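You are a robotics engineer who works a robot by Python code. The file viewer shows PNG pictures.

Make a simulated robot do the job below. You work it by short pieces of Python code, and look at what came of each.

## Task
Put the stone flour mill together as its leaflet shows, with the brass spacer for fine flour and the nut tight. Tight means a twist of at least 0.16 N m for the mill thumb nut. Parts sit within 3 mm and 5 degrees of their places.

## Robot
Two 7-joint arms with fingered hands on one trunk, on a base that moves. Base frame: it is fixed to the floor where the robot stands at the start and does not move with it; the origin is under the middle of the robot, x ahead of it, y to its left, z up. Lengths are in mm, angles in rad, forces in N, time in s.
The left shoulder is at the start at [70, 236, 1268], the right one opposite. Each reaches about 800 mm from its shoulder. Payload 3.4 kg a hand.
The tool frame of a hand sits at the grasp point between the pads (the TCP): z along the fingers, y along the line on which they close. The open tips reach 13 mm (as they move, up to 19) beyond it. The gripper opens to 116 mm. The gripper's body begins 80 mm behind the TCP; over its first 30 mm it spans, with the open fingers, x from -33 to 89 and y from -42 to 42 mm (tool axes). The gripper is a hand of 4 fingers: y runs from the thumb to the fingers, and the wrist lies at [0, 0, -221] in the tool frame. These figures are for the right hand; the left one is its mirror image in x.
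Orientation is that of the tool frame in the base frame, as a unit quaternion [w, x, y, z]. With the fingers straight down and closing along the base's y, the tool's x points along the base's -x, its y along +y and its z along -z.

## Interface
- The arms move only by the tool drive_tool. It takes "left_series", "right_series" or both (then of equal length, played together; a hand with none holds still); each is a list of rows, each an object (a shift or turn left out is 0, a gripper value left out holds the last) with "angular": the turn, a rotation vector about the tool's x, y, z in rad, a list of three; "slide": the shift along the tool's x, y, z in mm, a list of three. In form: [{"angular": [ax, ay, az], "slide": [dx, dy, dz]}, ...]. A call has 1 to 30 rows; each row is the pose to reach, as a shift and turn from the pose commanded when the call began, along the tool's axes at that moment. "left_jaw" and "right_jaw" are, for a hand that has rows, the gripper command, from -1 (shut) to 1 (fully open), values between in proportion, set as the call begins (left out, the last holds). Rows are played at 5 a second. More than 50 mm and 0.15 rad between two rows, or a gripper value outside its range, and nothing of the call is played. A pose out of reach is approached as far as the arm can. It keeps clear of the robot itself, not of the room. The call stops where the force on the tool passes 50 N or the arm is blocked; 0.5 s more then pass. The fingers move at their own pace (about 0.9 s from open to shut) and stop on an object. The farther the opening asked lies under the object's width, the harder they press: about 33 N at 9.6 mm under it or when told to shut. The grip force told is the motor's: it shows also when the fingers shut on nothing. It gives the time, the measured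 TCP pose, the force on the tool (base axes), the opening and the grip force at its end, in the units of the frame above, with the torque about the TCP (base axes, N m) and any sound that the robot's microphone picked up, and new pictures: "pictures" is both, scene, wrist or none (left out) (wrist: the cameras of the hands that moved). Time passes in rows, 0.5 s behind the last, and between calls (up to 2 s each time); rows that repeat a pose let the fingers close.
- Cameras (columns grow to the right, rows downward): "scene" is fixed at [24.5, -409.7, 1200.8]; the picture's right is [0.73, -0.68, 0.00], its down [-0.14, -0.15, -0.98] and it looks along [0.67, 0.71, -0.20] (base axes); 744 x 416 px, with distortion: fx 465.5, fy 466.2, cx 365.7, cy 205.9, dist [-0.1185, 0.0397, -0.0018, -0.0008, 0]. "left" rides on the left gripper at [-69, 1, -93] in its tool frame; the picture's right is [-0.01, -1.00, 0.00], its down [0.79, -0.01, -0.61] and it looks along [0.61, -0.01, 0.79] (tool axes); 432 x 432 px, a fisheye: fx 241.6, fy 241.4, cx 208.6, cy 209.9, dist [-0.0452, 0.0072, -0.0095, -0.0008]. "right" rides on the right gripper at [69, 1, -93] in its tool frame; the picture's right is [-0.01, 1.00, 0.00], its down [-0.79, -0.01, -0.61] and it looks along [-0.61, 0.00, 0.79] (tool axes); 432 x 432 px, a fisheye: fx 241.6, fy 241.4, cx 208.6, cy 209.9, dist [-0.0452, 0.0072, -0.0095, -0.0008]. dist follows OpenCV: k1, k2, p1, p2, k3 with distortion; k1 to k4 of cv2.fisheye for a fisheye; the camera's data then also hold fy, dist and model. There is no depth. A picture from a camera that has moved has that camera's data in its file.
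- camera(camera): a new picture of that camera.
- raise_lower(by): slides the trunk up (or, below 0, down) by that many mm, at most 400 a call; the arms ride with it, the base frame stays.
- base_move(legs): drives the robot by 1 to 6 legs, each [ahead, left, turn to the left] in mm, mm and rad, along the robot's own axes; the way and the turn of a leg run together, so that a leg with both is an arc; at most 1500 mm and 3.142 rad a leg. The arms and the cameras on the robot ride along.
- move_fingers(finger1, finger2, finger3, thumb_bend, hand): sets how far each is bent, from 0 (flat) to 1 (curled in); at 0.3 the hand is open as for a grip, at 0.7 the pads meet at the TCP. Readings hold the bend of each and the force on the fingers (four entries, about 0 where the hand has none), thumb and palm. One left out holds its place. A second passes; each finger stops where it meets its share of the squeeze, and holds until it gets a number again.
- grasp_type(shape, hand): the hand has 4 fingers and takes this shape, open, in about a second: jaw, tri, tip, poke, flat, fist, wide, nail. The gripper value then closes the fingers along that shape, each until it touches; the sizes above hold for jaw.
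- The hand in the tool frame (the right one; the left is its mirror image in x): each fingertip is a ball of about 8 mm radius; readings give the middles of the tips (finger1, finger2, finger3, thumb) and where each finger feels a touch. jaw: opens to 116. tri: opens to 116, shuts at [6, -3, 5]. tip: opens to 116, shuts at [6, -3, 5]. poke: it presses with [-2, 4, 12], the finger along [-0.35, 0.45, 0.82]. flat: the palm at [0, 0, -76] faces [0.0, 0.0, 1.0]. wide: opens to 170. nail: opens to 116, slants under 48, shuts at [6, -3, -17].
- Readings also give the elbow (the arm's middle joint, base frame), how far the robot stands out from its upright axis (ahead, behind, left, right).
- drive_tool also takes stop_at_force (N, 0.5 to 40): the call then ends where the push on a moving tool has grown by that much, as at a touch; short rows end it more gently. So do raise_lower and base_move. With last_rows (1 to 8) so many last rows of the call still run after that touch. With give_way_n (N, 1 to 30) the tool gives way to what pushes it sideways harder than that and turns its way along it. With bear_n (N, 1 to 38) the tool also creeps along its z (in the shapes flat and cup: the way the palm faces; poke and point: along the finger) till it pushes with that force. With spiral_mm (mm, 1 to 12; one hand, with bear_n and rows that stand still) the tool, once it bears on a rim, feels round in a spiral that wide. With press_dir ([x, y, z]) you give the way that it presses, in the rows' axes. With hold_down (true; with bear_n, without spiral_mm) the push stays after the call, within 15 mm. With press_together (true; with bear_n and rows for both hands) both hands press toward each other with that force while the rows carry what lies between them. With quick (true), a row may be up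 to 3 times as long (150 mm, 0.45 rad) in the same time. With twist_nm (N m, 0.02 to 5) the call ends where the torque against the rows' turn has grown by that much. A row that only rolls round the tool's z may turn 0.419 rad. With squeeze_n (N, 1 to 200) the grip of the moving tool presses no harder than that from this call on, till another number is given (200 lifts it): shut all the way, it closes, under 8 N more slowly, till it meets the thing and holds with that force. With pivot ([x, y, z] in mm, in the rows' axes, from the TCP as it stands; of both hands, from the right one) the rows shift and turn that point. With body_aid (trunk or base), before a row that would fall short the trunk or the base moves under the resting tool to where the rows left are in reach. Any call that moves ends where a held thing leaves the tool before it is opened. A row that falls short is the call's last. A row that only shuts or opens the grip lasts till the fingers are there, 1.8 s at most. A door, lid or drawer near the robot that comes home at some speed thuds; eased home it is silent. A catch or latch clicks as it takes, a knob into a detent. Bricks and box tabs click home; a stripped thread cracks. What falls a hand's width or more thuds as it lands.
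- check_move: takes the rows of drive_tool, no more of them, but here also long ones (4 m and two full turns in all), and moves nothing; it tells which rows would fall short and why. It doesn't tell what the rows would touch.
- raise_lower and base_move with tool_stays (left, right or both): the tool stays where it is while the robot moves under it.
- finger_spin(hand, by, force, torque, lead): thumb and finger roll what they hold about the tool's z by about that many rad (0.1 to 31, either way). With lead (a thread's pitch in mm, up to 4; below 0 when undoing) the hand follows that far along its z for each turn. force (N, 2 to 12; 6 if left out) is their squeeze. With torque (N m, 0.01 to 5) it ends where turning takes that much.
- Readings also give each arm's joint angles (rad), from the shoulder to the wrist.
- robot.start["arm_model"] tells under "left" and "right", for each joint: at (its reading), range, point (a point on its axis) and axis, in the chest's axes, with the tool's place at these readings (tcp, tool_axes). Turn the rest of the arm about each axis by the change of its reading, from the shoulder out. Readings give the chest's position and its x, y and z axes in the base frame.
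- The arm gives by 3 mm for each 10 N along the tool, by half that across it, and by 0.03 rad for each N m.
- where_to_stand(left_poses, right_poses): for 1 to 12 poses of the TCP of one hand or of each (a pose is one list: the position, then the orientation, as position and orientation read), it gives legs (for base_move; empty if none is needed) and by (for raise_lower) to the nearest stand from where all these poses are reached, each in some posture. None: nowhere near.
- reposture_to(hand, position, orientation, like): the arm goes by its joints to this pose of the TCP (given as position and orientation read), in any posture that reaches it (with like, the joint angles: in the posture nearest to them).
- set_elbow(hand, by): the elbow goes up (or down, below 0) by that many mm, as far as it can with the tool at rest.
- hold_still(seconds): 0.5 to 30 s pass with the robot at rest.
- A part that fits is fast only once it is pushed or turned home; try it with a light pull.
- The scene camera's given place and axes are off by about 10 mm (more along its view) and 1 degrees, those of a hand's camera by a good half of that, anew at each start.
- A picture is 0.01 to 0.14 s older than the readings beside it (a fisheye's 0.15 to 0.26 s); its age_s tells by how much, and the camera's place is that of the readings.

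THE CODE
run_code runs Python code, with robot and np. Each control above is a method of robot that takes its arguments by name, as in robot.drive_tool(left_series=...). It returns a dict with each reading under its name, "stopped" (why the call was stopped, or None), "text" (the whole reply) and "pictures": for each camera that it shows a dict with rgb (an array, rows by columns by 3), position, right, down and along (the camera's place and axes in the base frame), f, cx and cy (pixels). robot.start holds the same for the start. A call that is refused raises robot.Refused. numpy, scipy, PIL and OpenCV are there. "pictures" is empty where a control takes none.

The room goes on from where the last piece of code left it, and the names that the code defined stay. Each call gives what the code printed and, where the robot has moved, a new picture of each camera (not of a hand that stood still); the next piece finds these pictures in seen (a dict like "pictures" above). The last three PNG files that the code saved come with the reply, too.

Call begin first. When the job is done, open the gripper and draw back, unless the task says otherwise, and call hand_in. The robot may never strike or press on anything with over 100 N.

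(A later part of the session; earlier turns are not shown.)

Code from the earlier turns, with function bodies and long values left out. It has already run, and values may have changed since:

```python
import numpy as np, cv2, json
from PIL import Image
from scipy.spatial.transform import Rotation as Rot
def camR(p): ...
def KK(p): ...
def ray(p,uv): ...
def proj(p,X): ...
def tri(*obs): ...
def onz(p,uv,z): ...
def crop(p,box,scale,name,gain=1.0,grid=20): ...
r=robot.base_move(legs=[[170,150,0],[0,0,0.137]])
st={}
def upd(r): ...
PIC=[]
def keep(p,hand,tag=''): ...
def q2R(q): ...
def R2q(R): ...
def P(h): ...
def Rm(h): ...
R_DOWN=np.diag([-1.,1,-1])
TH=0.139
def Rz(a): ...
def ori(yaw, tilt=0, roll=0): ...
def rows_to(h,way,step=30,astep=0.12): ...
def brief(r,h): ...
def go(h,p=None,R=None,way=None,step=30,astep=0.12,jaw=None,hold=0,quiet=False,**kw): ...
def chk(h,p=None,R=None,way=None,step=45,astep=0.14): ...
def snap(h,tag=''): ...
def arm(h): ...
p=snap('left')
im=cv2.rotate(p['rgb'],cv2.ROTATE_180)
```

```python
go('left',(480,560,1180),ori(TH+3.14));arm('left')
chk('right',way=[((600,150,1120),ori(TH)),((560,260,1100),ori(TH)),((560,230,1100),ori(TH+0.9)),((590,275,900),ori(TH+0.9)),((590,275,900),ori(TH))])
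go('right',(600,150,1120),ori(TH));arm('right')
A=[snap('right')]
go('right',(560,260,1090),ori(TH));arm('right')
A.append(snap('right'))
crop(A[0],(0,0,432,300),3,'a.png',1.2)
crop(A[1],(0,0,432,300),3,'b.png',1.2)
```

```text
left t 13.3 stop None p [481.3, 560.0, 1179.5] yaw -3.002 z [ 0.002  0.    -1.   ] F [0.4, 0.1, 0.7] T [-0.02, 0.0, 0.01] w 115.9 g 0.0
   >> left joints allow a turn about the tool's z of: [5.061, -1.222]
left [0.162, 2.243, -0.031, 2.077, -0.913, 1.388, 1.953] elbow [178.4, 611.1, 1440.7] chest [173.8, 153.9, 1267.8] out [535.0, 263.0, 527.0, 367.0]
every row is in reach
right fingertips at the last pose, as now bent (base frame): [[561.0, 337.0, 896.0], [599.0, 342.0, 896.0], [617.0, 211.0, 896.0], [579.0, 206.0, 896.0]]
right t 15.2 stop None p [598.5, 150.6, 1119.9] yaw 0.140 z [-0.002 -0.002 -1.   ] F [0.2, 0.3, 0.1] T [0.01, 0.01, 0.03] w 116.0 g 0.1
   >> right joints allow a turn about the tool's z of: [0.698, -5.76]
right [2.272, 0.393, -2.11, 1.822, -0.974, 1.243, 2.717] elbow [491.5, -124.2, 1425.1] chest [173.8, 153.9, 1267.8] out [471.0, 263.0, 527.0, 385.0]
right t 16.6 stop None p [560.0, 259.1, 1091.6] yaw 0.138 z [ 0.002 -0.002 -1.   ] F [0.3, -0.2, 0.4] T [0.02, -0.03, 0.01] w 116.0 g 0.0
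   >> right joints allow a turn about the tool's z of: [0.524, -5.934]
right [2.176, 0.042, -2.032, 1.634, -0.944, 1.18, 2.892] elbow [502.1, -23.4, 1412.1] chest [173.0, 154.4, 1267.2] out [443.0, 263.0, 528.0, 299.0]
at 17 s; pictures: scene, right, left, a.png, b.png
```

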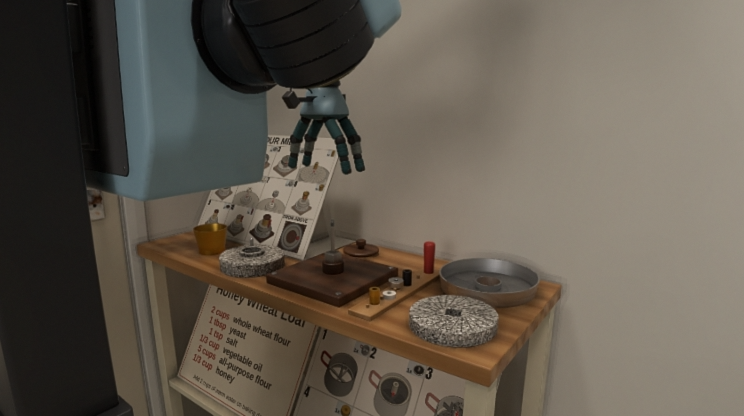

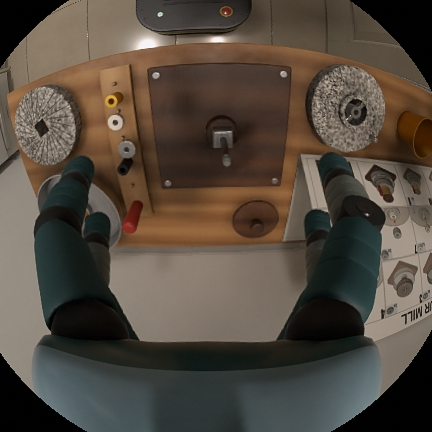

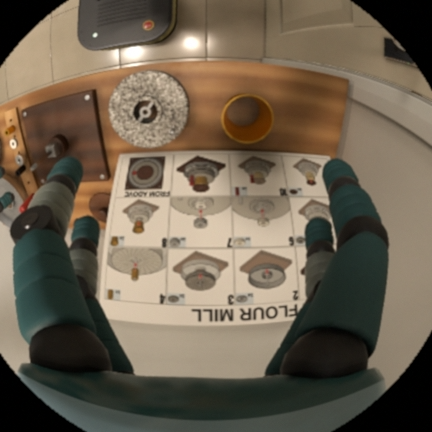

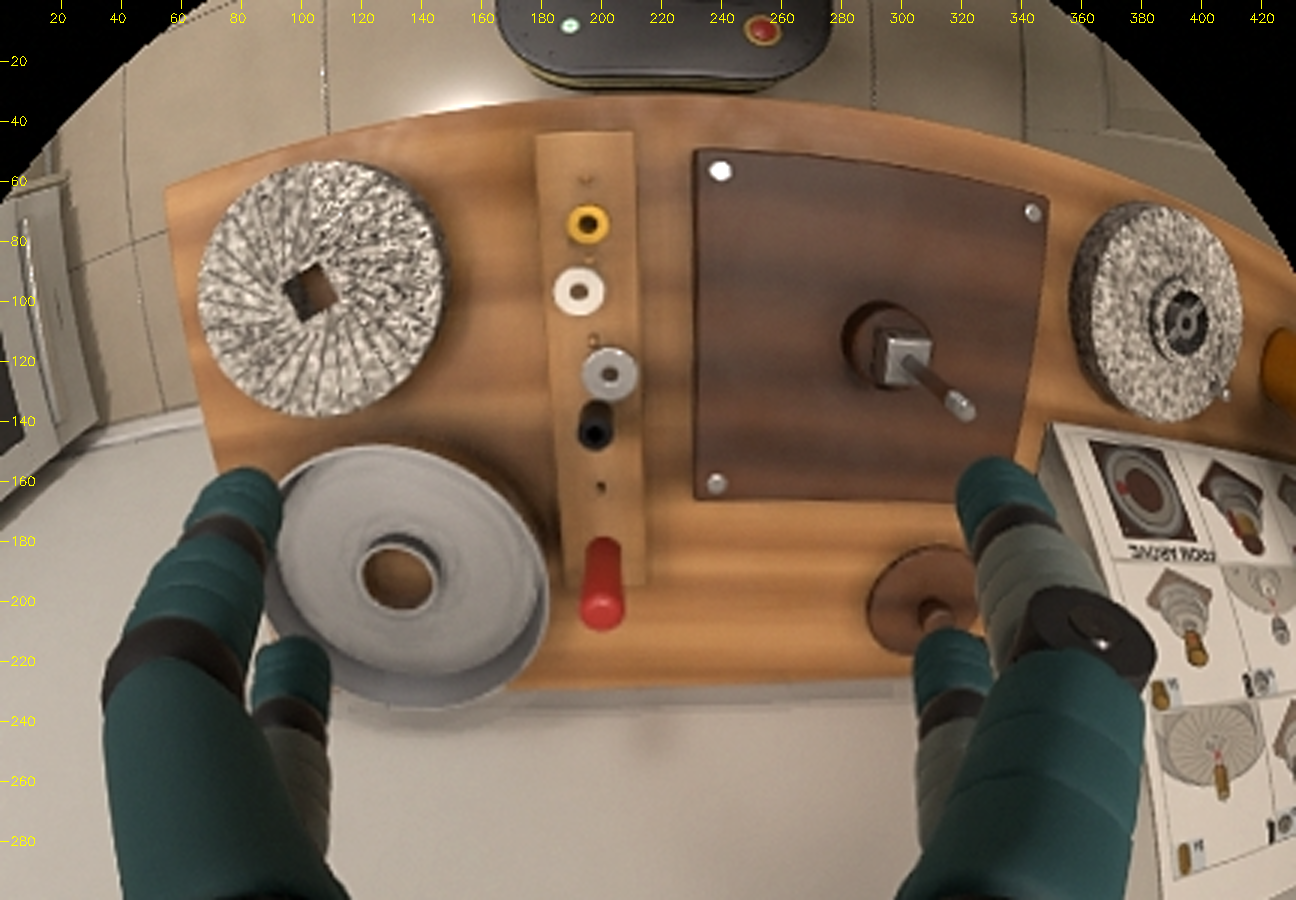

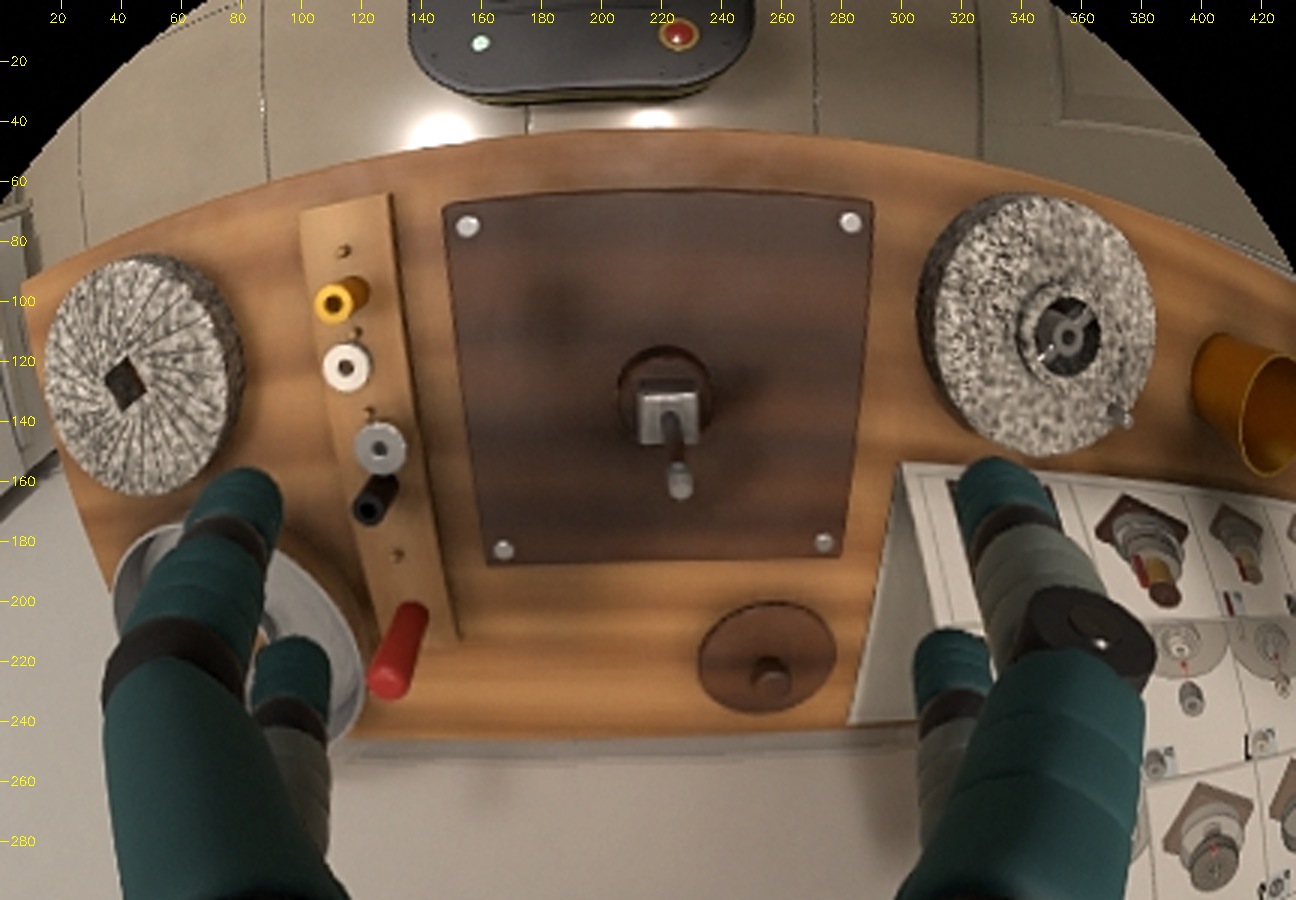

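```python
poses=[((560,220,1040),ori(TH,-0.45)),((590,200,1050),ori(TH+0.8,-0.1)),((600,170,1060),ori(TH+1.57)),((600,190,1060),ori(TH+2.3)),((590,180,1060),ori(TH+3.14)),((600,100,1040),ori(TH+1.57,-0.3)),((620,40,1030),ori(TH+0.5,-0.3))]
chk('right',way=poses[:3]);
for p_,R_ in poses:
    r=go('right',p_,R_,hold=2);arm('right')
    if r['stopped']:break
    A.append(snap('right'))
def mosaic(ps,name,cols=3,box=(0,0,432,345),scale=1.5,gain=1.2):
    ims=[crop(p,box,scale,None,gain,grid=0) for p in ps]
    while len(ims)%cols: ims.append(np.zeros_like(ims[0]))
    Image.fromarray(np.vstack([np.hstack(ims[i:i+cols]) for i in range(0,len(ims),cols)])).save(name)
mosaic(A,'a.png')
```

```text
every row is in reach
right fingertips at the last pose, as now bent (base frame): [[537.0, 142.0, 1054.0], [532.0, 179.0, 1055.0], [663.0, 197.0, 1055.0], [668.0, 160.0, 1054.0]]
right t 18.2 stop None p [559.6, 219.0, 1040.3] yaw 0.136 z [-0.43  -0.053 -0.901] F [0.3, 0.3, -0.2] T [0.01, -0.01, 0.02] w 116.0 g 0.0
   >> right joints allow a turn about the tool's z of: [0.698, -5.76]
right [1.871, 0.093, -2.058, 1.354, -0.749, 1.429, 2.58] elbow [536.6, -36.4, 1337.6] chest [173.0, 154.2, 1267.2] out [550.0, 263.0, 528.0, 306.0]
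right t 20.2 stop None p [590.3, 199.0, 1049.8] yaw 0.935 z [-0.06  -0.084 -0.995] F [0.9, -0.3, -0.4] T [0.03, 0.0, 0.0] w 116.0 g 0.0
   >> right joints allow a turn about the tool's z of: [1.396, -5.061]
right [1.998, 0.183, -2.033, 1.63, -1.098, 1.29, 2.025] elbow [526.3, -60.8, 1369.8] chest [172.9, 153.3, 1267.0] out [494.0, 263.0, 527.0, 325.0]
right t 22.1 stop None p [600.2, 172.1, 1060.2] yaw 1.714 z [-0.     0.006 -1.   ] F [0.2, 0.0, 0.8] T [0.0, -0.01, -0.02] w 116.0 g 0.0
   >> right joints allow a turn about the tool's z of: [2.094, -4.189]
right [1.976, 0.387, -1.965, 1.798, -1.246, 1.267, 1.283] elbow [526.5, -118.2, 1361.1] chest [172.9, 153.0, 1267.0] out [503.0, 263.0, 527.0, 379.0]
right t 24.0 stop None p [598.7, 189.8, 1059.5] yaw 2.441 z [ 0.001 -0.004 -1.   ] F [-0.3, 0.3, 0.0] T [-0.01, 0.02, -0.02] w 116.0 g 0.2
   >> right joints allow a turn about the tool's z of: [2.967, -3.491]
right [1.913, 0.335, -1.901, 1.738, -1.281, 1.319, 0.579] elbow [535.0, -101.3, 1350.3] chest [173.8, 153.4, 1268.4] out [504.0, 263.0, 528.0, 363.0]
right t 26.0 stop None p [591.9, 179.6, 1060.4] yaw -3.004 z [ 0.002 -0.002 -1.   ] F [-0.2, -0.4, -0.3] T [0.02, 0.02, -0.04] w 116.0 g 0.1
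   >> right joints allow a turn about the tool's z of: [3.665, -2.793]
right [1.859, 0.394, -1.834, 1.801, -1.344, 1.368, -0.22] elbow [533.7, -113.2, 1336.9] chest [173.7, 153.1, 1268.4] out [516.0, 263.0, 527.0, 376.0]
right t 29.4 stop None p [598.7, 100.5, 1038.4] yaw 1.702 z [ 0.037 -0.29  -0.956] F [-0.3, -0.3, -0.6] T [-0.02, -0.02, 0.0] w 116.0 g 0.1
   >> right joints allow a turn about the tool's z of: [1.745, -4.363]
right [1.998, 0.368, -2.072, 1.848, -1.326, 1.449, 1.335] elbow [524.8, -111.6, 1364.5] chest [174.6, 153.9, 1268.7] out [493.0, 263.0, 527.0, 376.0]
right t 31.6 stop None p [621.5, 39.6, 1031.2] yaw 0.643 z [-0.242 -0.174 -0.955] F [-0.5, 0.2, -0.9] T [0.01, -0.03, -0.03] w 116.0 g 0.1
   >> right joints allow a turn about the tool's z of: [1.222, -5.061]
right [1.984, 0.55, -2.178, 1.688, -1.103, 1.445, 1.991] elbow [514.9, -162.7, 1351.8] chest [174.1, 152.5, 1267.7] out [545.0, 263.0, 527.0, 434.0]
at 32 s; pictures: scene, right, a.png
```

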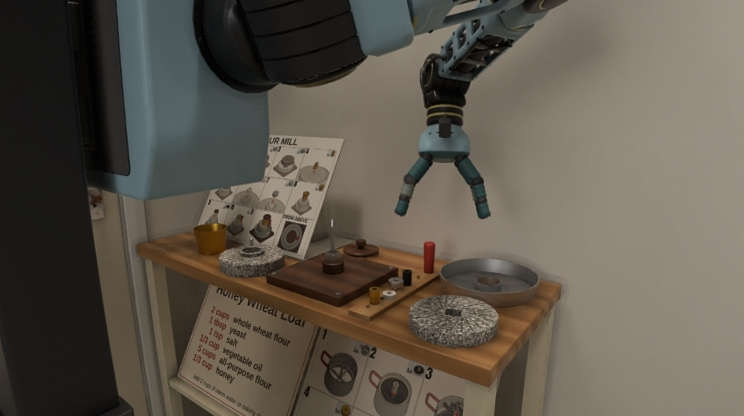

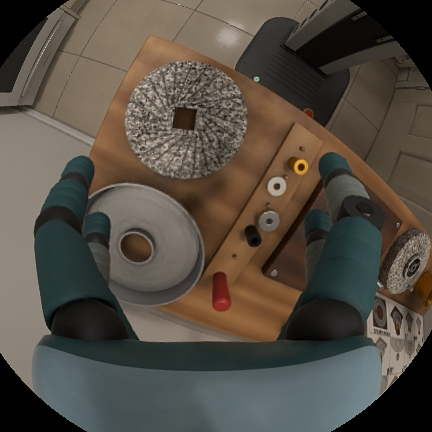

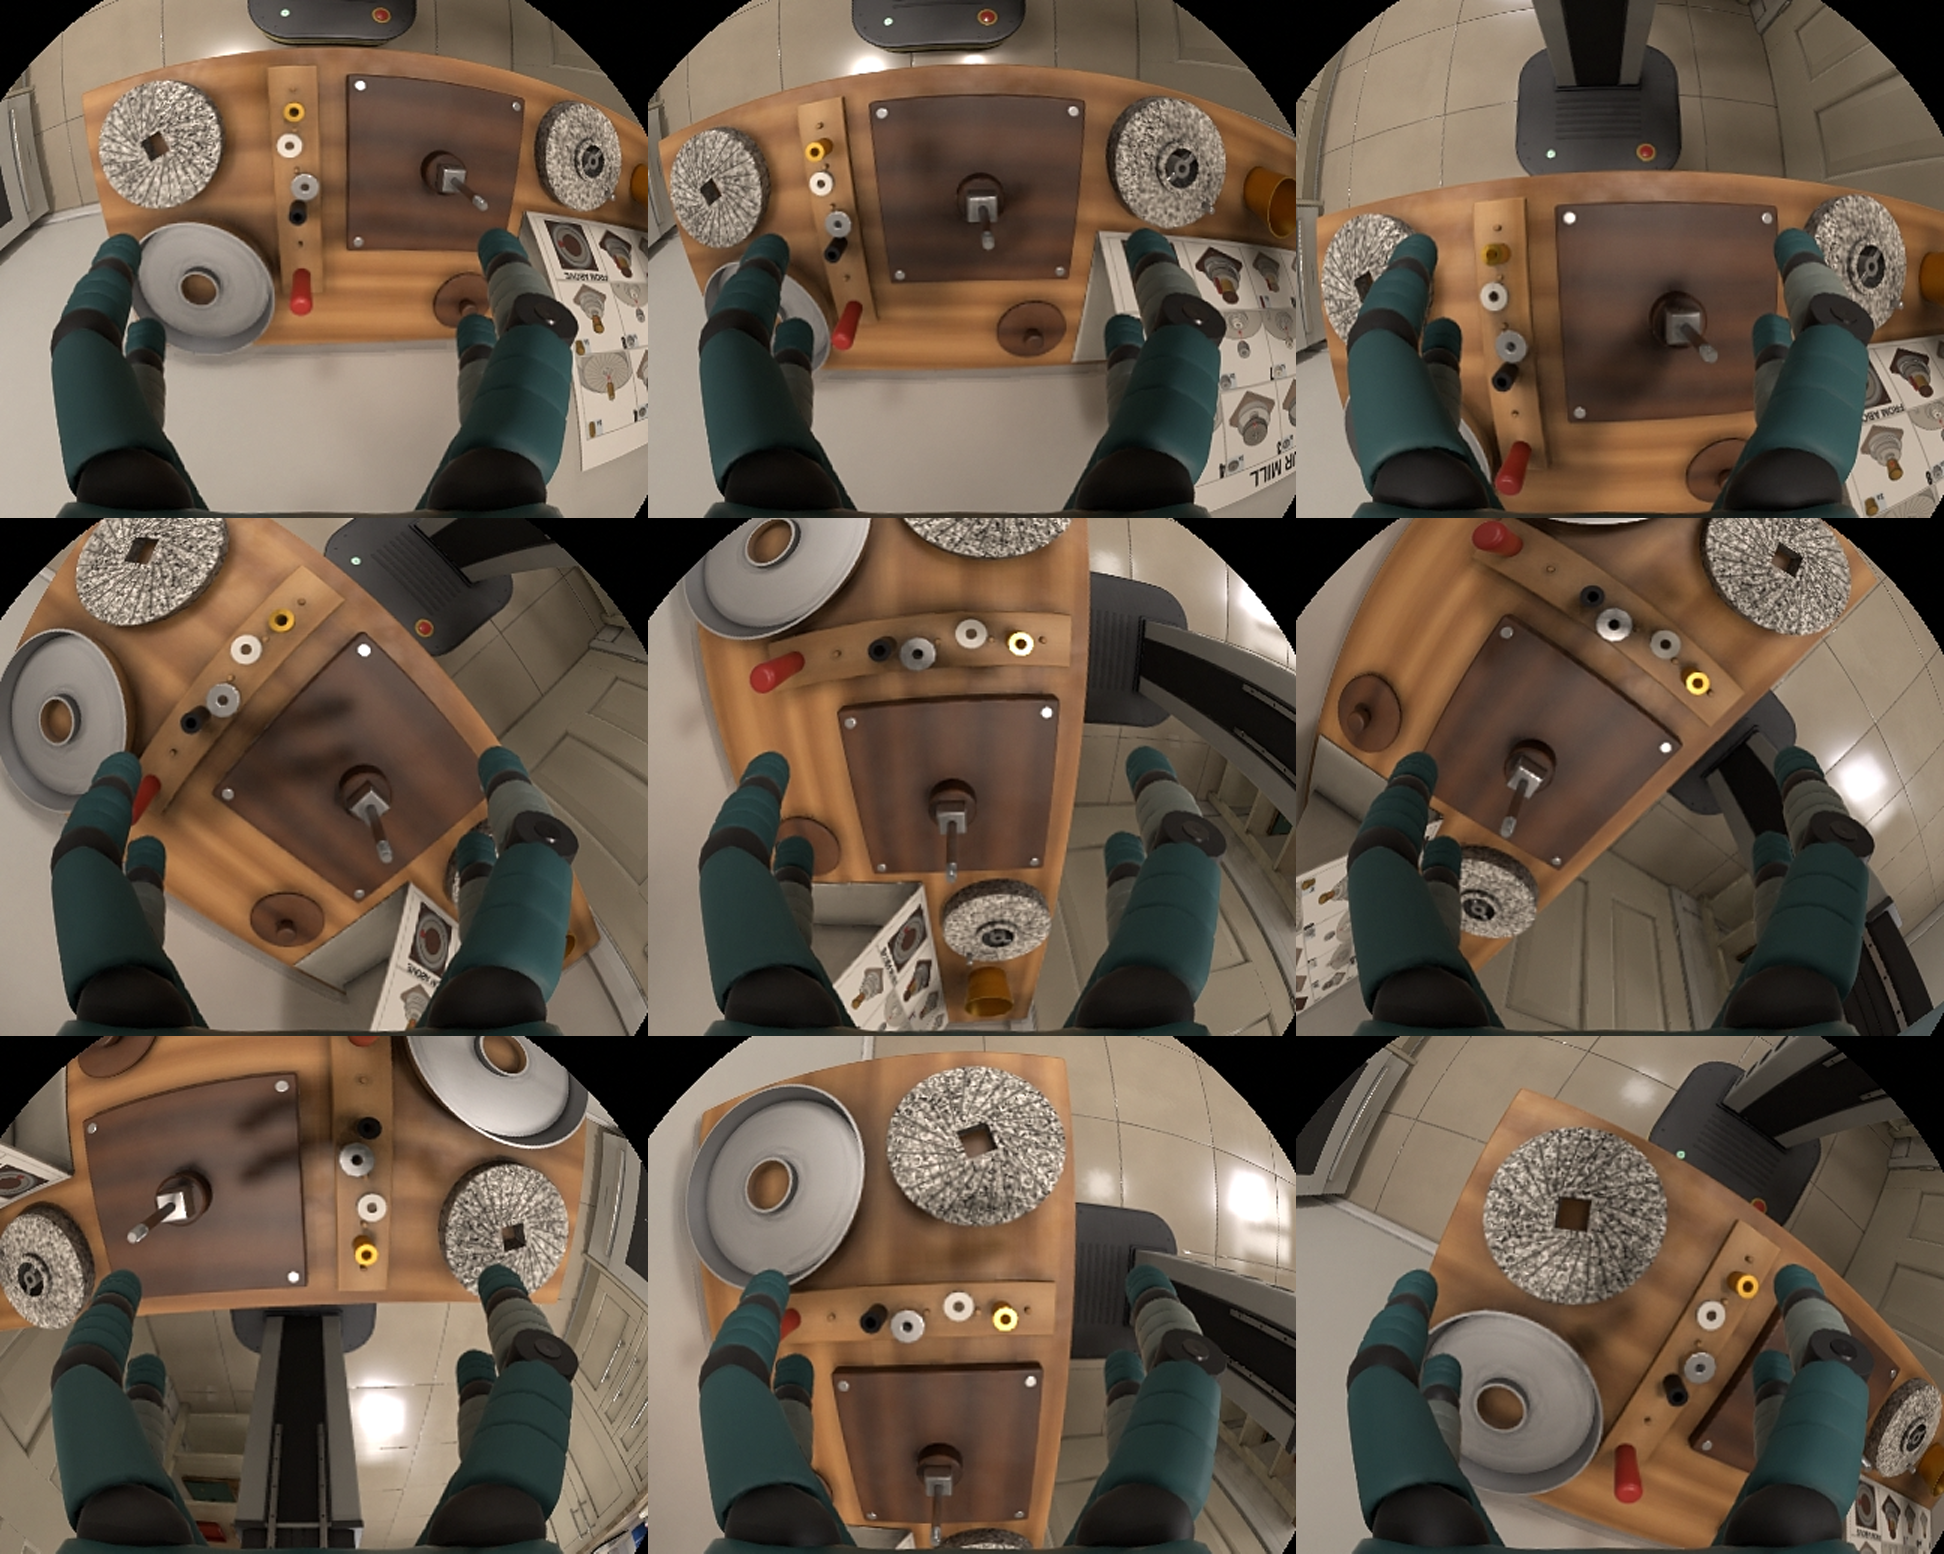

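```python
for p in A: print((p['R'].T@(p['position']-p['tcp'])).round(2),Rot.from_matrix(p['R'].T@camR(p)).as_rotvec().round(4))
M={'sFR':[(360,86),(882,113),(1569,218),(363,650),(1046,713),(1665,747),(293,1277),(1030,1381)],
'sFL':[(516,106),(1073,111),(1767,218),(1034,861),(1556,861),(1022,1506),(1893,1373)],
'sBR':[(358,242),(899,275),(1579,412),(228,793),(850,723),(1505,632),(281,1086),(843,1386),(1707,1445)],
'sBL':[(1060,271),(359,893),(882,868),(91,1128),(867,1513)],
'washer':[(289,146),(821,183),(1493,296),(246,649),(970,633),(1665,644),(371,1208),(958,1306),(1710,1316)],
'nut':[(305,187),(838,224),(1511,346),(223,700),(917,654),(1612,625),(355,1160),(907,1327),(1699,1367)],
'brass':[(294,112),(815,152),(1494,252),(282,620),(1020,643),(1697,683),(366,1253),(1005,1319),(1747,1286)]}
def cent(p,uv,rad,dark=False):
    g=p['rgb'].astype(np.float32).mean(2)
    uv=np.array(uv,float)
    for it in range(3):
        n=int(rad*4);t=np.arange(-n,n+1)/4;X,Y=np.meshgrid(t,t)
        w=cv2.remap(g,(X+uv[0]).astype(np.float32),(Y+uv[1]).astype(np.float32),cv2.INTER_CUBIC)
        m=np.hypot(X,Y)<=rad
        if dark:w=-w
        bg=np.median(w[m&(np.hypot(X,Y)>rad-1)]);fg=np.median(w[np.hypot(X,Y)<1.5])
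        k=np.clip((w-bg)/(fg-bg)*3-1,0,1)*m
        uv=uv+[(k*X).sum()/k.sum(),(k*Y).sum()/k.sum()]
    return uv
OBS=[]
for n,L in M.items():
    for X,Y in L:
        i=(Y//518)*3+X//648;uv=((X%648+.5)/1.5-.5,(Y%518+.5)/1.5-.5)
        c=cent(A[i],uv,6.5) if n[0]=='s' else cent(A[i],uv,5.2,True)
        if not np.linalg.norm(c-uv)<1.5: print('far',n,i,c-uv);c=np.array(uv)
        OBS.append((n,i,c))
from scipy.optimize import least_squares
def mount_nom(ps):
    t=np.mean([p['R'].T@(p['position']-p['tcp']) for p in ps],0)
    Rc=Rot.from_matrix([p['R'].T@camR(p) for p in ps]).mean().as_matrix()
    return t,Rc
def withmount(p,t,Rc,d=np.zeros(6)):
    q=dict(p);R=Rot.from_rotvec(d[3:]).as_matrix()@p['R'];C=R@Rc
    q['position']=p['tcp']+d[:3]+R@t;q['right'],q['down'],q['along']=C.T;return q
def BA(ps,obs,sp=0.5,sr=0.002,spx=0.35):
    t0,Rc0=mount_nom(ps);names=sorted({o[0] for o in obs})
    X0=np.array([tri(*[(ps[i],uv) for n,i,uv in obs if n==nm])[0] for nm in names])
    def unpack(x):
        return t0+x[:3],Rot.from_rotvec(x[3:6]).as_matrix()@Rc0,x[6:6+3*len(names)].reshape(-1,3),x[6+3*len(names):].reshape(-1,6)
    def res(x):
        t,Rc,X,D=unpack(x);cams=[withmount(p,t,Rc,d) for p,d in zip(ps,D)]
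        r=[(proj(cams[i],X[names.index(n)])-uv)/spx for n,i,uv in obs]
        return np.r_[np.concatenate(r),(D/np.array([sp]*3+[sr]*3)).ravel(),x[:3]/6,x[3:6]/0.012]
    so=least_squares(res,np.r_[np.zeros(6),X0.ravel(),np.zeros(6*len(ps))],loss='soft_l1',x_scale='jac')
    t,Rc,X,D=unpack(so.x)
    cov=np.linalg.inv(so.jac.T@so.jac);sd=np.sqrt(np.diag(cov))
    print('dt',so.x[:3].round(2),'dr',so.x[3:6].round(4),'sd',sd[:6].round(4),'rms px',(so.fun[:2*len(obs)]*spx).std())
    for n,x,s_ in zip(names,X,sd[6:].reshape(-1,3)):print(n,x.round(1),s_.round(2))
    print(np.c_[D[:,:3].round(2),(D[:,3:]*1000).round(1)])
    return t,Rc,dict(zip(names,X)),D
np.set_printoptions(suppress=True,linewidth=150)
tR,RcR,F,D=BA(A,OBS)
```

```text
[ 67.05  -0.85 -93.06] [-0.5073 -0.5143  1.5202]
[ 6.866e+01 -2.000e-02 -9.333e+01] [-0.5098 -0.5122  1.5199]
[ 68.55   1.5  -95.75] [-0.5065 -0.5121  1.5184]
[ 67.41   0.39 -92.91] [-0.5092 -0.5142  1.5152]
[ 69.23   0.4  -92.89] [-0.5058 -0.5138  1.5174]
[ 70.83  -0.45 -92.37] [-0.5088 -0.5118  1.5183]
[ 68.87  -0.15 -93.17] [-0.5092 -0.5154  1.5204]
[ 69.87  -1.34 -93.86] [-0.5068 -0.5123  1.5189]
[ 68.17   0.88 -93.53] [-0.5074 -0.515   1.5183]
far sFL 0 [ 3.10917486 -0.17581743]
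far sFL 4 [-0.02483494  1.72039006]
far sFL 7 [-2.93934309 -1.5055432 ]
far sFL 8 [2.791299   1.16982286]
far sBL 1 [-0.19971534  2.37444802]
far sBL 3 [1.0292777  3.13883705]
far sBL 4 [-0.18136234  1.874907  ]
far sBL 7 [ 0.55770928 -1.82639096]
far brass 2 [-0.7641136   1.82918811]
dt [ 1.98  3.17 -4.7 ] dr [-0.0016 -0.0024 -0.0011] sd [1.0808 1.1465 1.657  0.0034 0.0036 0.0036] rms px 0.7181094404486044
brass [558.2 129.6 885.2] [0.45 0.43 2.17]
nut [634.  148.9 875.1] [0.43 0.43 2.28]
sBL [660.5 378.1 871.9] [0.98 1.45 2.66]
sBR [688.3 213.  871.4] [0.65 0.6  2.45]
sFL [496.2 350.2 870.3] [0.86 1.34 2.82]
sFR [523.4 185.8 869.8] [0.53 0.45 2.29]
washer [594.8 128.9 867.5] [0.41 0.42 2.27]
[[  0.4   -0.23   0.39  -0.2   -1.2    0.8 ]
 [ -0.03  -0.64   0.07  -2.    -0.2    1.1 ]
 [  0.15   0.14  -0.06   0.7    0.3    1.6 ]
 [ -2.7    1.07  -0.3    1.4    3.9  -10.9 ]
 [ -0.02  -0.    -0.27  -1.3    0.1  -15.  ]
 [  0.23  -0.33  -0.18  -4.1   -1.2   -8.9 ]
 [ -0.15   0.42  -0.1    0.8    0.3   -1.7 ]
 [  0.04  -0.21   0.26   1.8   -0.1    7.1 ]
 [ -0.01   0.17   0.23   1.3   -0.3   18.5 ]]
at 32 s; pictures: none, as the robot has not moved
```

```python
p=snap('right')
def feats(p,names=('washer','nut','brass','sBR')):
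    out={}
    q=withmount(p,tR,RcR)
    for n in names:
        uv=proj(q,F[n]);c=cent(p,uv,6.5) if n[0]=='s' else cent(p,uv,5.2,True)
        out[n]=(c.round(2),(c-uv).round(2))
    return out
print(feats(A[8]));print(feats(p));print(p['tcp'],A[8]['tcp'],p['position'],A[8]['position'],p['age_s'],A[8]['age_s'])
go('right',(620,40,1030),ori(TH+0.3,-0.3))
go('right',(620,40,1030),ori(TH+0.5,-0.3),hold=2)
p2=snap('right');print(feats(p2));arm('right')
robot.hold_still(seconds=1)
p3=snap('right');print(feats(p3));arm('right')
```

```text
{'washer': (array([276.53, 186.04]), array([-0.79,  0.93])), 'nut': (array([268.96, 220.85]), array([-1.46,  0.57])), 'brass': (array([300.8 , 166.72]), array([-0.26,  1.55])), 'sBR': (array([273.67, 272.56]), array([-2.64,  0.68]))}
{'washer': (array([276.53, 186.05]), array([-0.79,  0.93])), 'nut': (array([268.93, 220.85]), array([-1.49,  0.57])), 'brass': (array([300.78, 166.71]), array([-0.27,  1.53])), 'sBR': (array([273.66, 272.56]), array([-2.66,  0.69]))}
[ 621.5   39.6 1031.2] [ 621.5   39.6 1031.2] [ 591.6   17.5 1140.8] [ 591.6   17.5 1140.8] 0.211 0.211
right t 32.5 stop None p [620.1, 38.9, 1029.7] yaw 0.439 z [-0.265 -0.13  -0.955] F [0.2, -0.4, 0.7] T [-0.01, 0.05, 0.03] w 116.0 g 0.0
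   >> right joints allow a turn about the tool's z of: [1.047, -5.236]
right t 33.4 stop None p [619.2, 40.4, 1030.4] yaw 0.634 z [-0.235 -0.177 -0.956] F [0.0, 0.2, 0.4] T [-0.01, -0.01, 0.0] w 116.0 g 0.0
   >> right joints allow a turn about the tool's z of: [1.047, -5.061]
{'washer': (array([278.83, 183.51]), array([ 1.36, -1.84])), 'nut': (array([272.76, 219.1 ]), array([ 2.03, -1.58])), 'brass': (array([302.13, 163.09]), array([ 1.03, -2.14])), 'sBR': (array([279.1 , 271.94]), array([ 1.97, -0.22]))}
right [1.983, 0.55, -2.173, 1.696, -1.114, 1.443, 2.014] elbow [519.6, -162.4, 1351.7] chest [174.1, 152.9, 1267.7] out [543.0, 263.0, 527.0, 433.0]
{'washer': (array([278.38, 185.04]), array([ 0.9, -0.3])), 'nut': (array([271.66, 220.32]), array([ 0.92, -0.35])), 'brass': (array([302.05, 164.97]), array([ 0.95, -0.26])), 'sBR': (array([277.58, 271.9 ]), array([ 0.45, -0.25]))}
right [1.983, 0.55, -2.173, 1.696, -1.114, 1.443, 2.014] elbow [519.6, -162.4, 1351.7] chest [174.1, 152.9, 1267.7] out [543.0, 263.0, 527.0, 433.0]
at 34 s; pictures: scene
```

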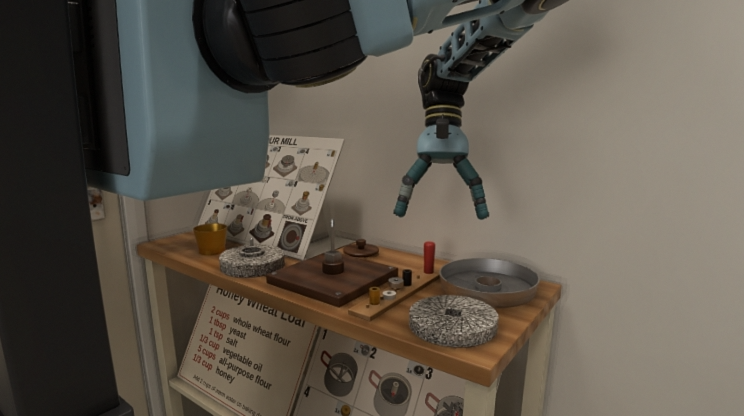

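```python
import time;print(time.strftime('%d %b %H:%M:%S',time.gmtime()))
def rest(t=0.7): return upd(robot.hold_still(seconds=t))
def snap(h,tag='',settle=0.8):
    if settle: rest(settle)
    r=robot.camera(camera=h)
    return keep(r['pictures'][h],h,tag)
print(robot.camera(camera='right').keys())
B=[snap('right')]
poses=[((600,100,1030),ori(TH+1.57,-0.3)),((590,180,1050),ori(TH+3.14)),((600,190,1050),ori(TH+2.3,-0.2)),((600,220,1050),ori(TH+1.57)),((590,200,1040),ori(TH+0.8,-0.1)),((560,220,1030),ori(TH,-0.45)),((560,260,1090),ori(TH)),((600,150,980),ori(TH)),((660,60,1000),ori(TH,-0.2))]
for p_,R_ in poses:
    r=go('right',p_,R_,quiet=True)
    if r['stopped']:break
    B.append(snap('right'))
    p=B[-1];print(p['tcp'],(p['R'].T@(p['position']-p['tcp'])).round(2),Rot.from_matrix(p['R'].T@camR(p)).as_rotvec().round(4))
mosaic(B,'a.png',cols=4,scale=1.1)
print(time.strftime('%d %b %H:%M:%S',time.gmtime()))
```

```text
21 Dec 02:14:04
dict_keys(['stopped', 'text', 'taken', 'pictures'])
[ 600.4  100.4 1031.1] [ 69.32  -0.1  -94.42] [-0.5088 -0.5124  1.5196]
[ 589.6  181.1 1049. ] [ 70.64   1.33 -93.51] [-0.51   -0.5158  1.5195]
[ 599.3  189.1 1049.4] [ 70.3   -0.4  -94.94] [-0.5074 -0.511   1.5198]
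[ 600.9  220.1 1050.5] [ 68.32  -0.36 -93.41] [-0.5079 -0.5127  1.5186]
[ 589.8  200.2 1039.7] [ 68.3   -0.58 -93.83] [-0.5078 -0.5116  1.521 ]
[ 561.9  219.6 1030.9] [ 69.84   1.53 -93.02] [-0.5087 -0.5127  1.5158]
[ 558.5  259.7 1090.8] [ 67.14   0.89 -92.49] [-0.5065 -0.5139  1.5171]
[600.3 151.2 979.1] [ 68.15  -0.48 -94.44] [-0.5105 -0.5125  1.5196]
[ 659.9   59.4 1000.8] [ 67.81   1.3  -94.68] [-0.5094 -0.513   1.5167]
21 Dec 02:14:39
at 61 s; pictures: scene, right, a.png
```

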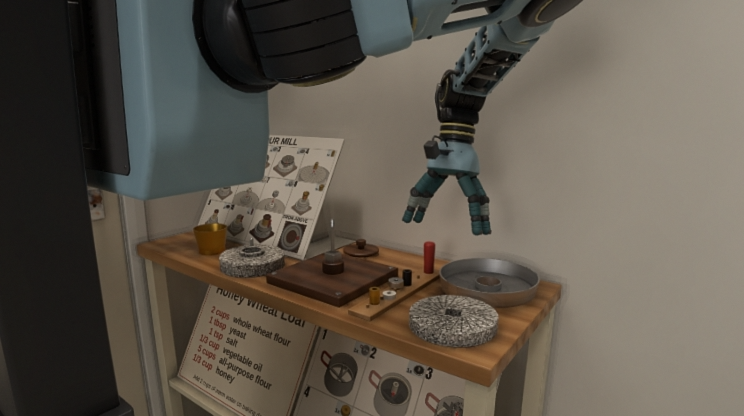

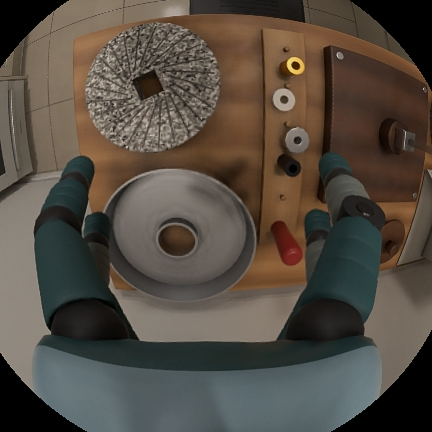

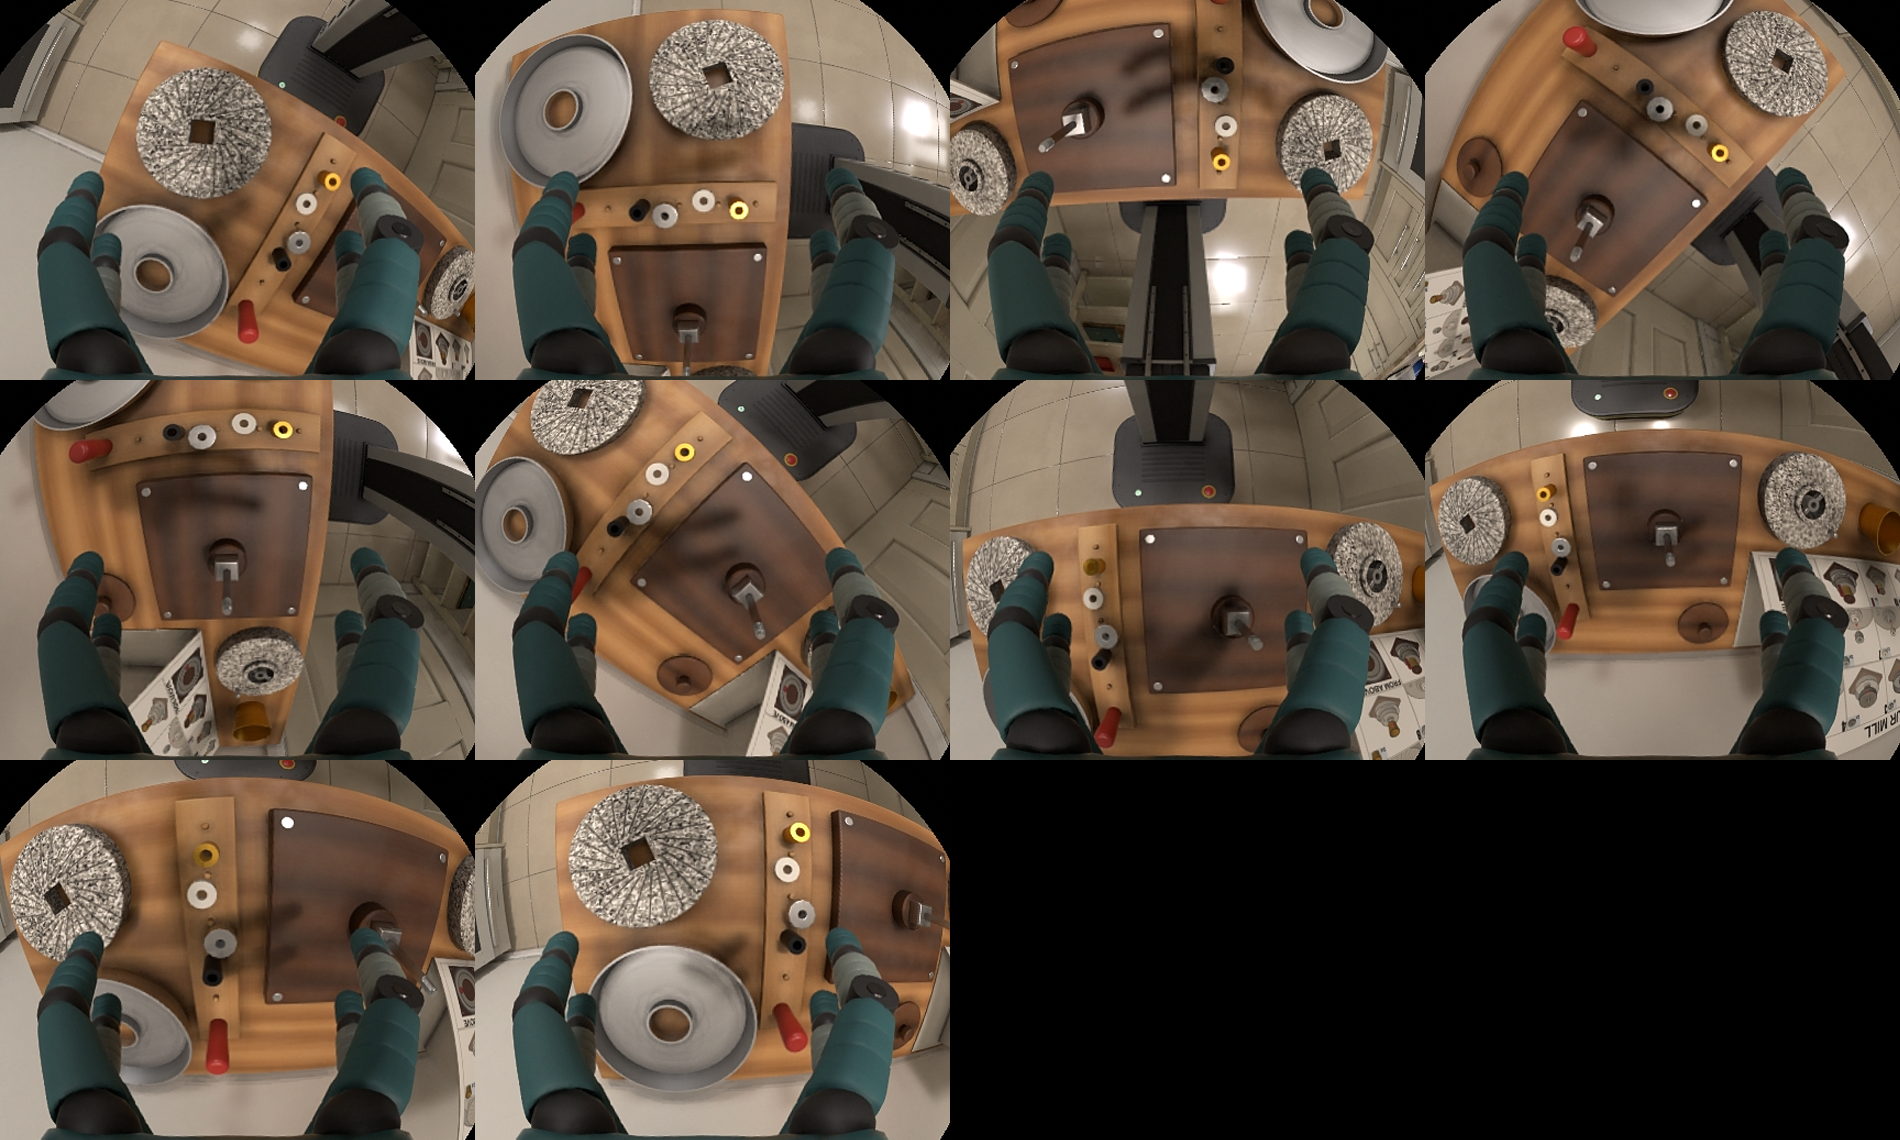

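```python
def cent2(p,uv,rad):
    # bright blob centroid with robust background
    g=p['rgb'].astype(np.float32).min(2);uv=np.array(uv,float)
    for it in range(4):
        n=int(rad*4);t=np.arange(-n,n+1)/4;X,Y=np.meshgrid(t,t)
        w=cv2.remap(g,(X+uv[0]).astype(np.float32),(Y+uv[1]).astype(np.float32),cv2.INTER_CUBIC)
        m=np.hypot(X,Y)<=rad
        bg=np.percentile(w[m],25);fg=np.median(w[np.hypot(X,Y)<2])
        if fg-bg<20: return None
        k=((w-bg)>0.5*(fg-bg))&m
        uv=uv+[X[k].mean(),Y[k].mean()]
    return uv
def occl(uv):
    poly=[np.array([(78,150),(99,165),(97,205),(114,215),(112,290),(135,345),(25,345),(30,220),(60,165)]),np.array([(330,148),(352,160),(390,205),(388,345),(280,345),(300,290),(300,215),(320,200),(314,160)])]
    return any(cv2.pointPolygonTest(q.astype(np.float32),tuple(map(float,uv)),True)>-4 for q in poly) or uv[1]>335 or min(uv)<8 or uv[0]>415
OB=[];tiles=[]
for i,p in enumerate(B):
    q=withmount(p,tR,RcR)
    for n in F:
        uv=proj(q,F[n])
        if occl(uv):continue
        dist=np.linalg.norm(F[n]-q['position'])
        c=cent2(p,uv,6.5*241/dist) if n[0]=='s' else cent(p,uv,6.0*241/dist,True)
        if c is None or not np.linalg.norm(c-uv)<3: print('skip',i,n);continue
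        OB.append((n,i,c))
print(len(OB))
t1,Rc1,F1,D=BA(B,OB,sp=0.7,sr=0.002)
# same, but with poses taken from the camera data
tN,RcN=mount_nom(B+A);print(tN)
def fromcam(p,tN,RcN):
    q=dict(p);R=camR(p)@RcN.T;R=Rot.from_matrix(R).as_matrix();q['R']=R;q['tcp']=p['position']-R@tN;return q
B2=[fromcam(p,tN,RcN) for p in B]
t2,Rc2,F2,D=BA(B2,OB,sp=0.7,sr=0.002)
```

```text
60
dt [-0.07  0.86 -3.2 ] dr [-0.0078  0.0015 -0.0005] sd [0.7516 0.7903 1.8459 0.0025 0.0024 0.0034] rms px 0.21356032642928263
brass [559.  130.2 886.1] [0.43 0.4  2.19]
nut [634.1 149.1 875.6] [0.41 0.42 2.22]
sBL [661.9 376.4 870.8] [0.93 1.23 2.44]
sBR [688.1 212.4 871.5] [0.59 0.54 2.29]
sFL [498.  349.9 870.7] [0.81 1.07 2.37]
sFR [524.5 186.3 870.8] [0.48 0.44 2.24]
washer [595.2 129.4 867.9] [0.39 0.4  2.23]
[[ 0.45  0.6  -0.08 -0.1  -0.7   0.4 ]
 [-0.4   0.12 -0.21 -0.5   0.5   0.7 ]
 [-0.19 -0.32  0.28 -0.4   0.2  -1.  ]
 [ 0.75  0.1   0.4   0.3  -0.7  -0.8 ]
 [ 0.2  -0.05 -0.27  0.1  -0.    0.4 ]
 [-0.18 -0.05  0.24  0.5   0.2  -0.7 ]
 [-0.38  0.56 -0.01  0.7   0.8   0.8 ]
 [-0.01  0.03 -0.61 -0.    0.1   0.4 ]
 [-0.12 -0.6   0.18  0.   -0.2  -0.8 ]
 [ 0.09 -0.33 -0.   -0.2  -0.2   0.3 ]]
[ 68.7518612    0.25174891 -93.71194339]
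dt [-0.39  0.49 -6.73] dr [-0.0075  0.0016 -0.0012] sd [0.752  0.7793 1.8699 0.0025 0.0024 0.0032] rms px 0.21682468552410353
brass [560.4 130.6 891. ] [0.4  0.39 2.2 ]
nut [635.1 149.5 880.5] [0.4  0.39 2.21]
sBL [662.6 375.4 875.6] [0.88 1.19 2.43]
sBR [688.8 212.5 876.4] [0.57 0.53 2.27]
sFL [499.7 348.8 876.1] [0.79 0.99 2.33]
sFR [526.  186.4 875.8] [0.46 0.42 2.23]
washer [596.3 129.9 872.8] [0.38 0.38 2.23]
[[ 0.23 -0.08 -0.36 -1.   -0.4   0.2 ]
 [-0.06  0.01 -0.43 -1.    0.2   1.  ]
 [-0.26 -0.09  0.31 -0.1   0.3  -0.2 ]
 [ 0.36  0.12 -0.13  0.2  -0.4  -0.2 ]
 [ 0.07 -0.36  0.   -0.2   0.3   0.4 ]
 [-0.25  0.41  0.38  1.1   0.2   0.2 ]
 [ 0.4  -0.29  0.41 -0.3  -0.3  -0.6 ]
 [-0.07  0.07 -0.06  0.3  -0.1  -0.3 ]
 [ 0.12  0.6  -0.08  0.3  -0.5  -0.4 ]
 [-0.61 -0.27 -0.02 -0.2   0.5   0.3 ]]
at 61 s; pictures: none, as the robot has not moved
```

```python
NOM={'right':(np.array([68.75,0.25,-93.7]),RcN)}
def avgpose(p):
    tN_,RcN_=NOM[p['hand']];q=fromcam(p,tN_,RcN_)
    R=Rot.from_matrix([q['R'],p['R']]).mean().as_matrix()
    q['R']=R;q['tcp']=(p['tcp']+p['position']-R@tN_)/2;return q
B3=[avgpose(p) for p in B]
tR,RcR,F,D=BA(B3,OB,sp=0.5,sr=0.0015,spx=0.25)
print(tR)
MNT={'right':(tR,RcR)}
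def cal(p,d=np.zeros(6)): return withmount(avgpose(p),*MNT[p['hand']],d)
def circ(c,r,n=72,R=np.eye(3)):
    a=np.linspace(0,2*np.pi,n+1);return np.array(c,float)+np.c_[r*np.cos(a),r*np.sin(a),0*a]@R.T
def ball(q,c,r):
    d=c-q['position'];d/=np.linalg.norm(d);u=np.cross(d,[0,1,0.1]);u/=np.linalg.norm(u)
    return circ(c,r,R=np.array([u,np.cross(d,u),d]).T)
def overlay(q,curves,box,scale,name=None,gain=1.3,grid=20):
    a=crop(q,box,scale,None,gain,grid);cols=[(0,255,0),(255,0,255),(0,255,255),(255,80,80),(255,255,0),(80,80,255)]
    for k,c in enumerate(curves):
        uv=np.atleast_2d(proj(q,c));xy=((uv-box[:2]+0.5)*scale-0.5)
        if len(xy)==1: cv2.drawMarker(a,tuple(xy[0].round().astype(int).tolist()),cols[k%6],cv2.MARKER_CROSS,12,1)
        elif len(xy)>20:
            for x in xy: cv2.circle(a,tuple((x*8).round().astype(int).tolist()),8,cols[k%6],-1,cv2.LINE_AA,3)
        else: cv2.polylines(a,[(xy*8).round().astype(np.int32)],False,cols[k%6],1,cv2.LINE_AA,3)
    if name:Image.fromarray(a).save(name)
    return a
q=cal(B[0])
tips=[q['tcp']+q['R']@np.array(t) for t in st['right_fingertips']]
print(st['right_fingertips'])
a=overlay(q,[ball(q,t,8) for t in tips],(40,140,140,260),7);b=overlay(q,[ball(q,t,8) for t in tips],(280,140,380,260),7)
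Image.fromarray(np.hstack([a,b])).save('a.png')
C0=np.mean([F[k] for k in('sBL','sBR','sFL','sFR')],0);print(C0)
def around(q,X,half,scale,curves=[],**k):
    u,v=proj(q,X).round().astype(int);u=int(np.clip(u,half,q['rgb'].shape[1]-half));v=int(np.clip(v,half,q['rgb'].shape[0]-half))
    return overlay(q,curves,(u-half,v-half,u+half,v+half),scale,**k)
def sheet(ims,name,cols=3):
    ims=list(ims)
    while len(ims)%cols: ims.append(np.zeros_like(ims[0]))
    Image.fromarray(np.vstack([np.hstack(ims[i:i+cols]) for i in range(0,len(ims),cols)])).save(name)
sheet([around(cal(B[i]),C0+[0,0,65],40,8,[np.array([C0,C0+[0,0,130]])],gain=1.8,grid=10) for i in (2,3,4,5,6,7)],'b.png')
```

```text
dt [-0.22  0.65 -5.13] dr [-0.0077  0.0017 -0.0011] sd [0.5616 0.5647 1.2755 0.0018 0.0018 0.0024] rms px 0.217043491862657
brass [559.7 130.4 888.7] [0.31 0.29 1.52]
nut [634.6 149.3 878.2] [0.3  0.29 1.54]
sBL [662.2 376.  873.2] [0.66 0.87 1.71]
sBR [688.5 212.5 874. ] [0.42 0.38 1.59]
sFL [498.8 349.4 873.5] [0.59 0.75 1.65]
sFR [525.3 186.3 873.4] [0.35 0.3  1.55]
washer [595.8 129.7 870.5] [0.29 0.28 1.55]
[[ 0.35  0.21 -0.21 -0.5  -0.6   0.3 ]
 [-0.18  0.03 -0.31 -0.8   0.4   0.9 ]
 [-0.28 -0.17  0.34 -0.2   0.3  -0.6 ]
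 [ 0.63  0.08  0.12  0.3  -0.6  -0.5 ]
 [ 0.15 -0.19 -0.13 -0.1   0.1   0.4 ]
 [-0.21  0.13  0.3   0.8   0.2  -0.2 ]
 [-0.03  0.14  0.16  0.3   0.2   0.1 ]
 [-0.05  0.02 -0.3   0.1   0.    0.1 ]
 [ 0.05  0.01  0.04  0.2  -0.4  -0.6 ]
 [-0.2  -0.31 -0.01 -0.2   0.2   0.3 ]]
[ 68.53244482   1.01132401 -98.96294316]
[[19.0, 66.7, 5.1], [-19.1, 65.5, 4.7], [-19.3, -66.0, 4.6], [18.5, -66.4, 4.4]]
[593.6892616  281.03465815 873.54051182]
at 61 s; pictures: a.png, b.png
```

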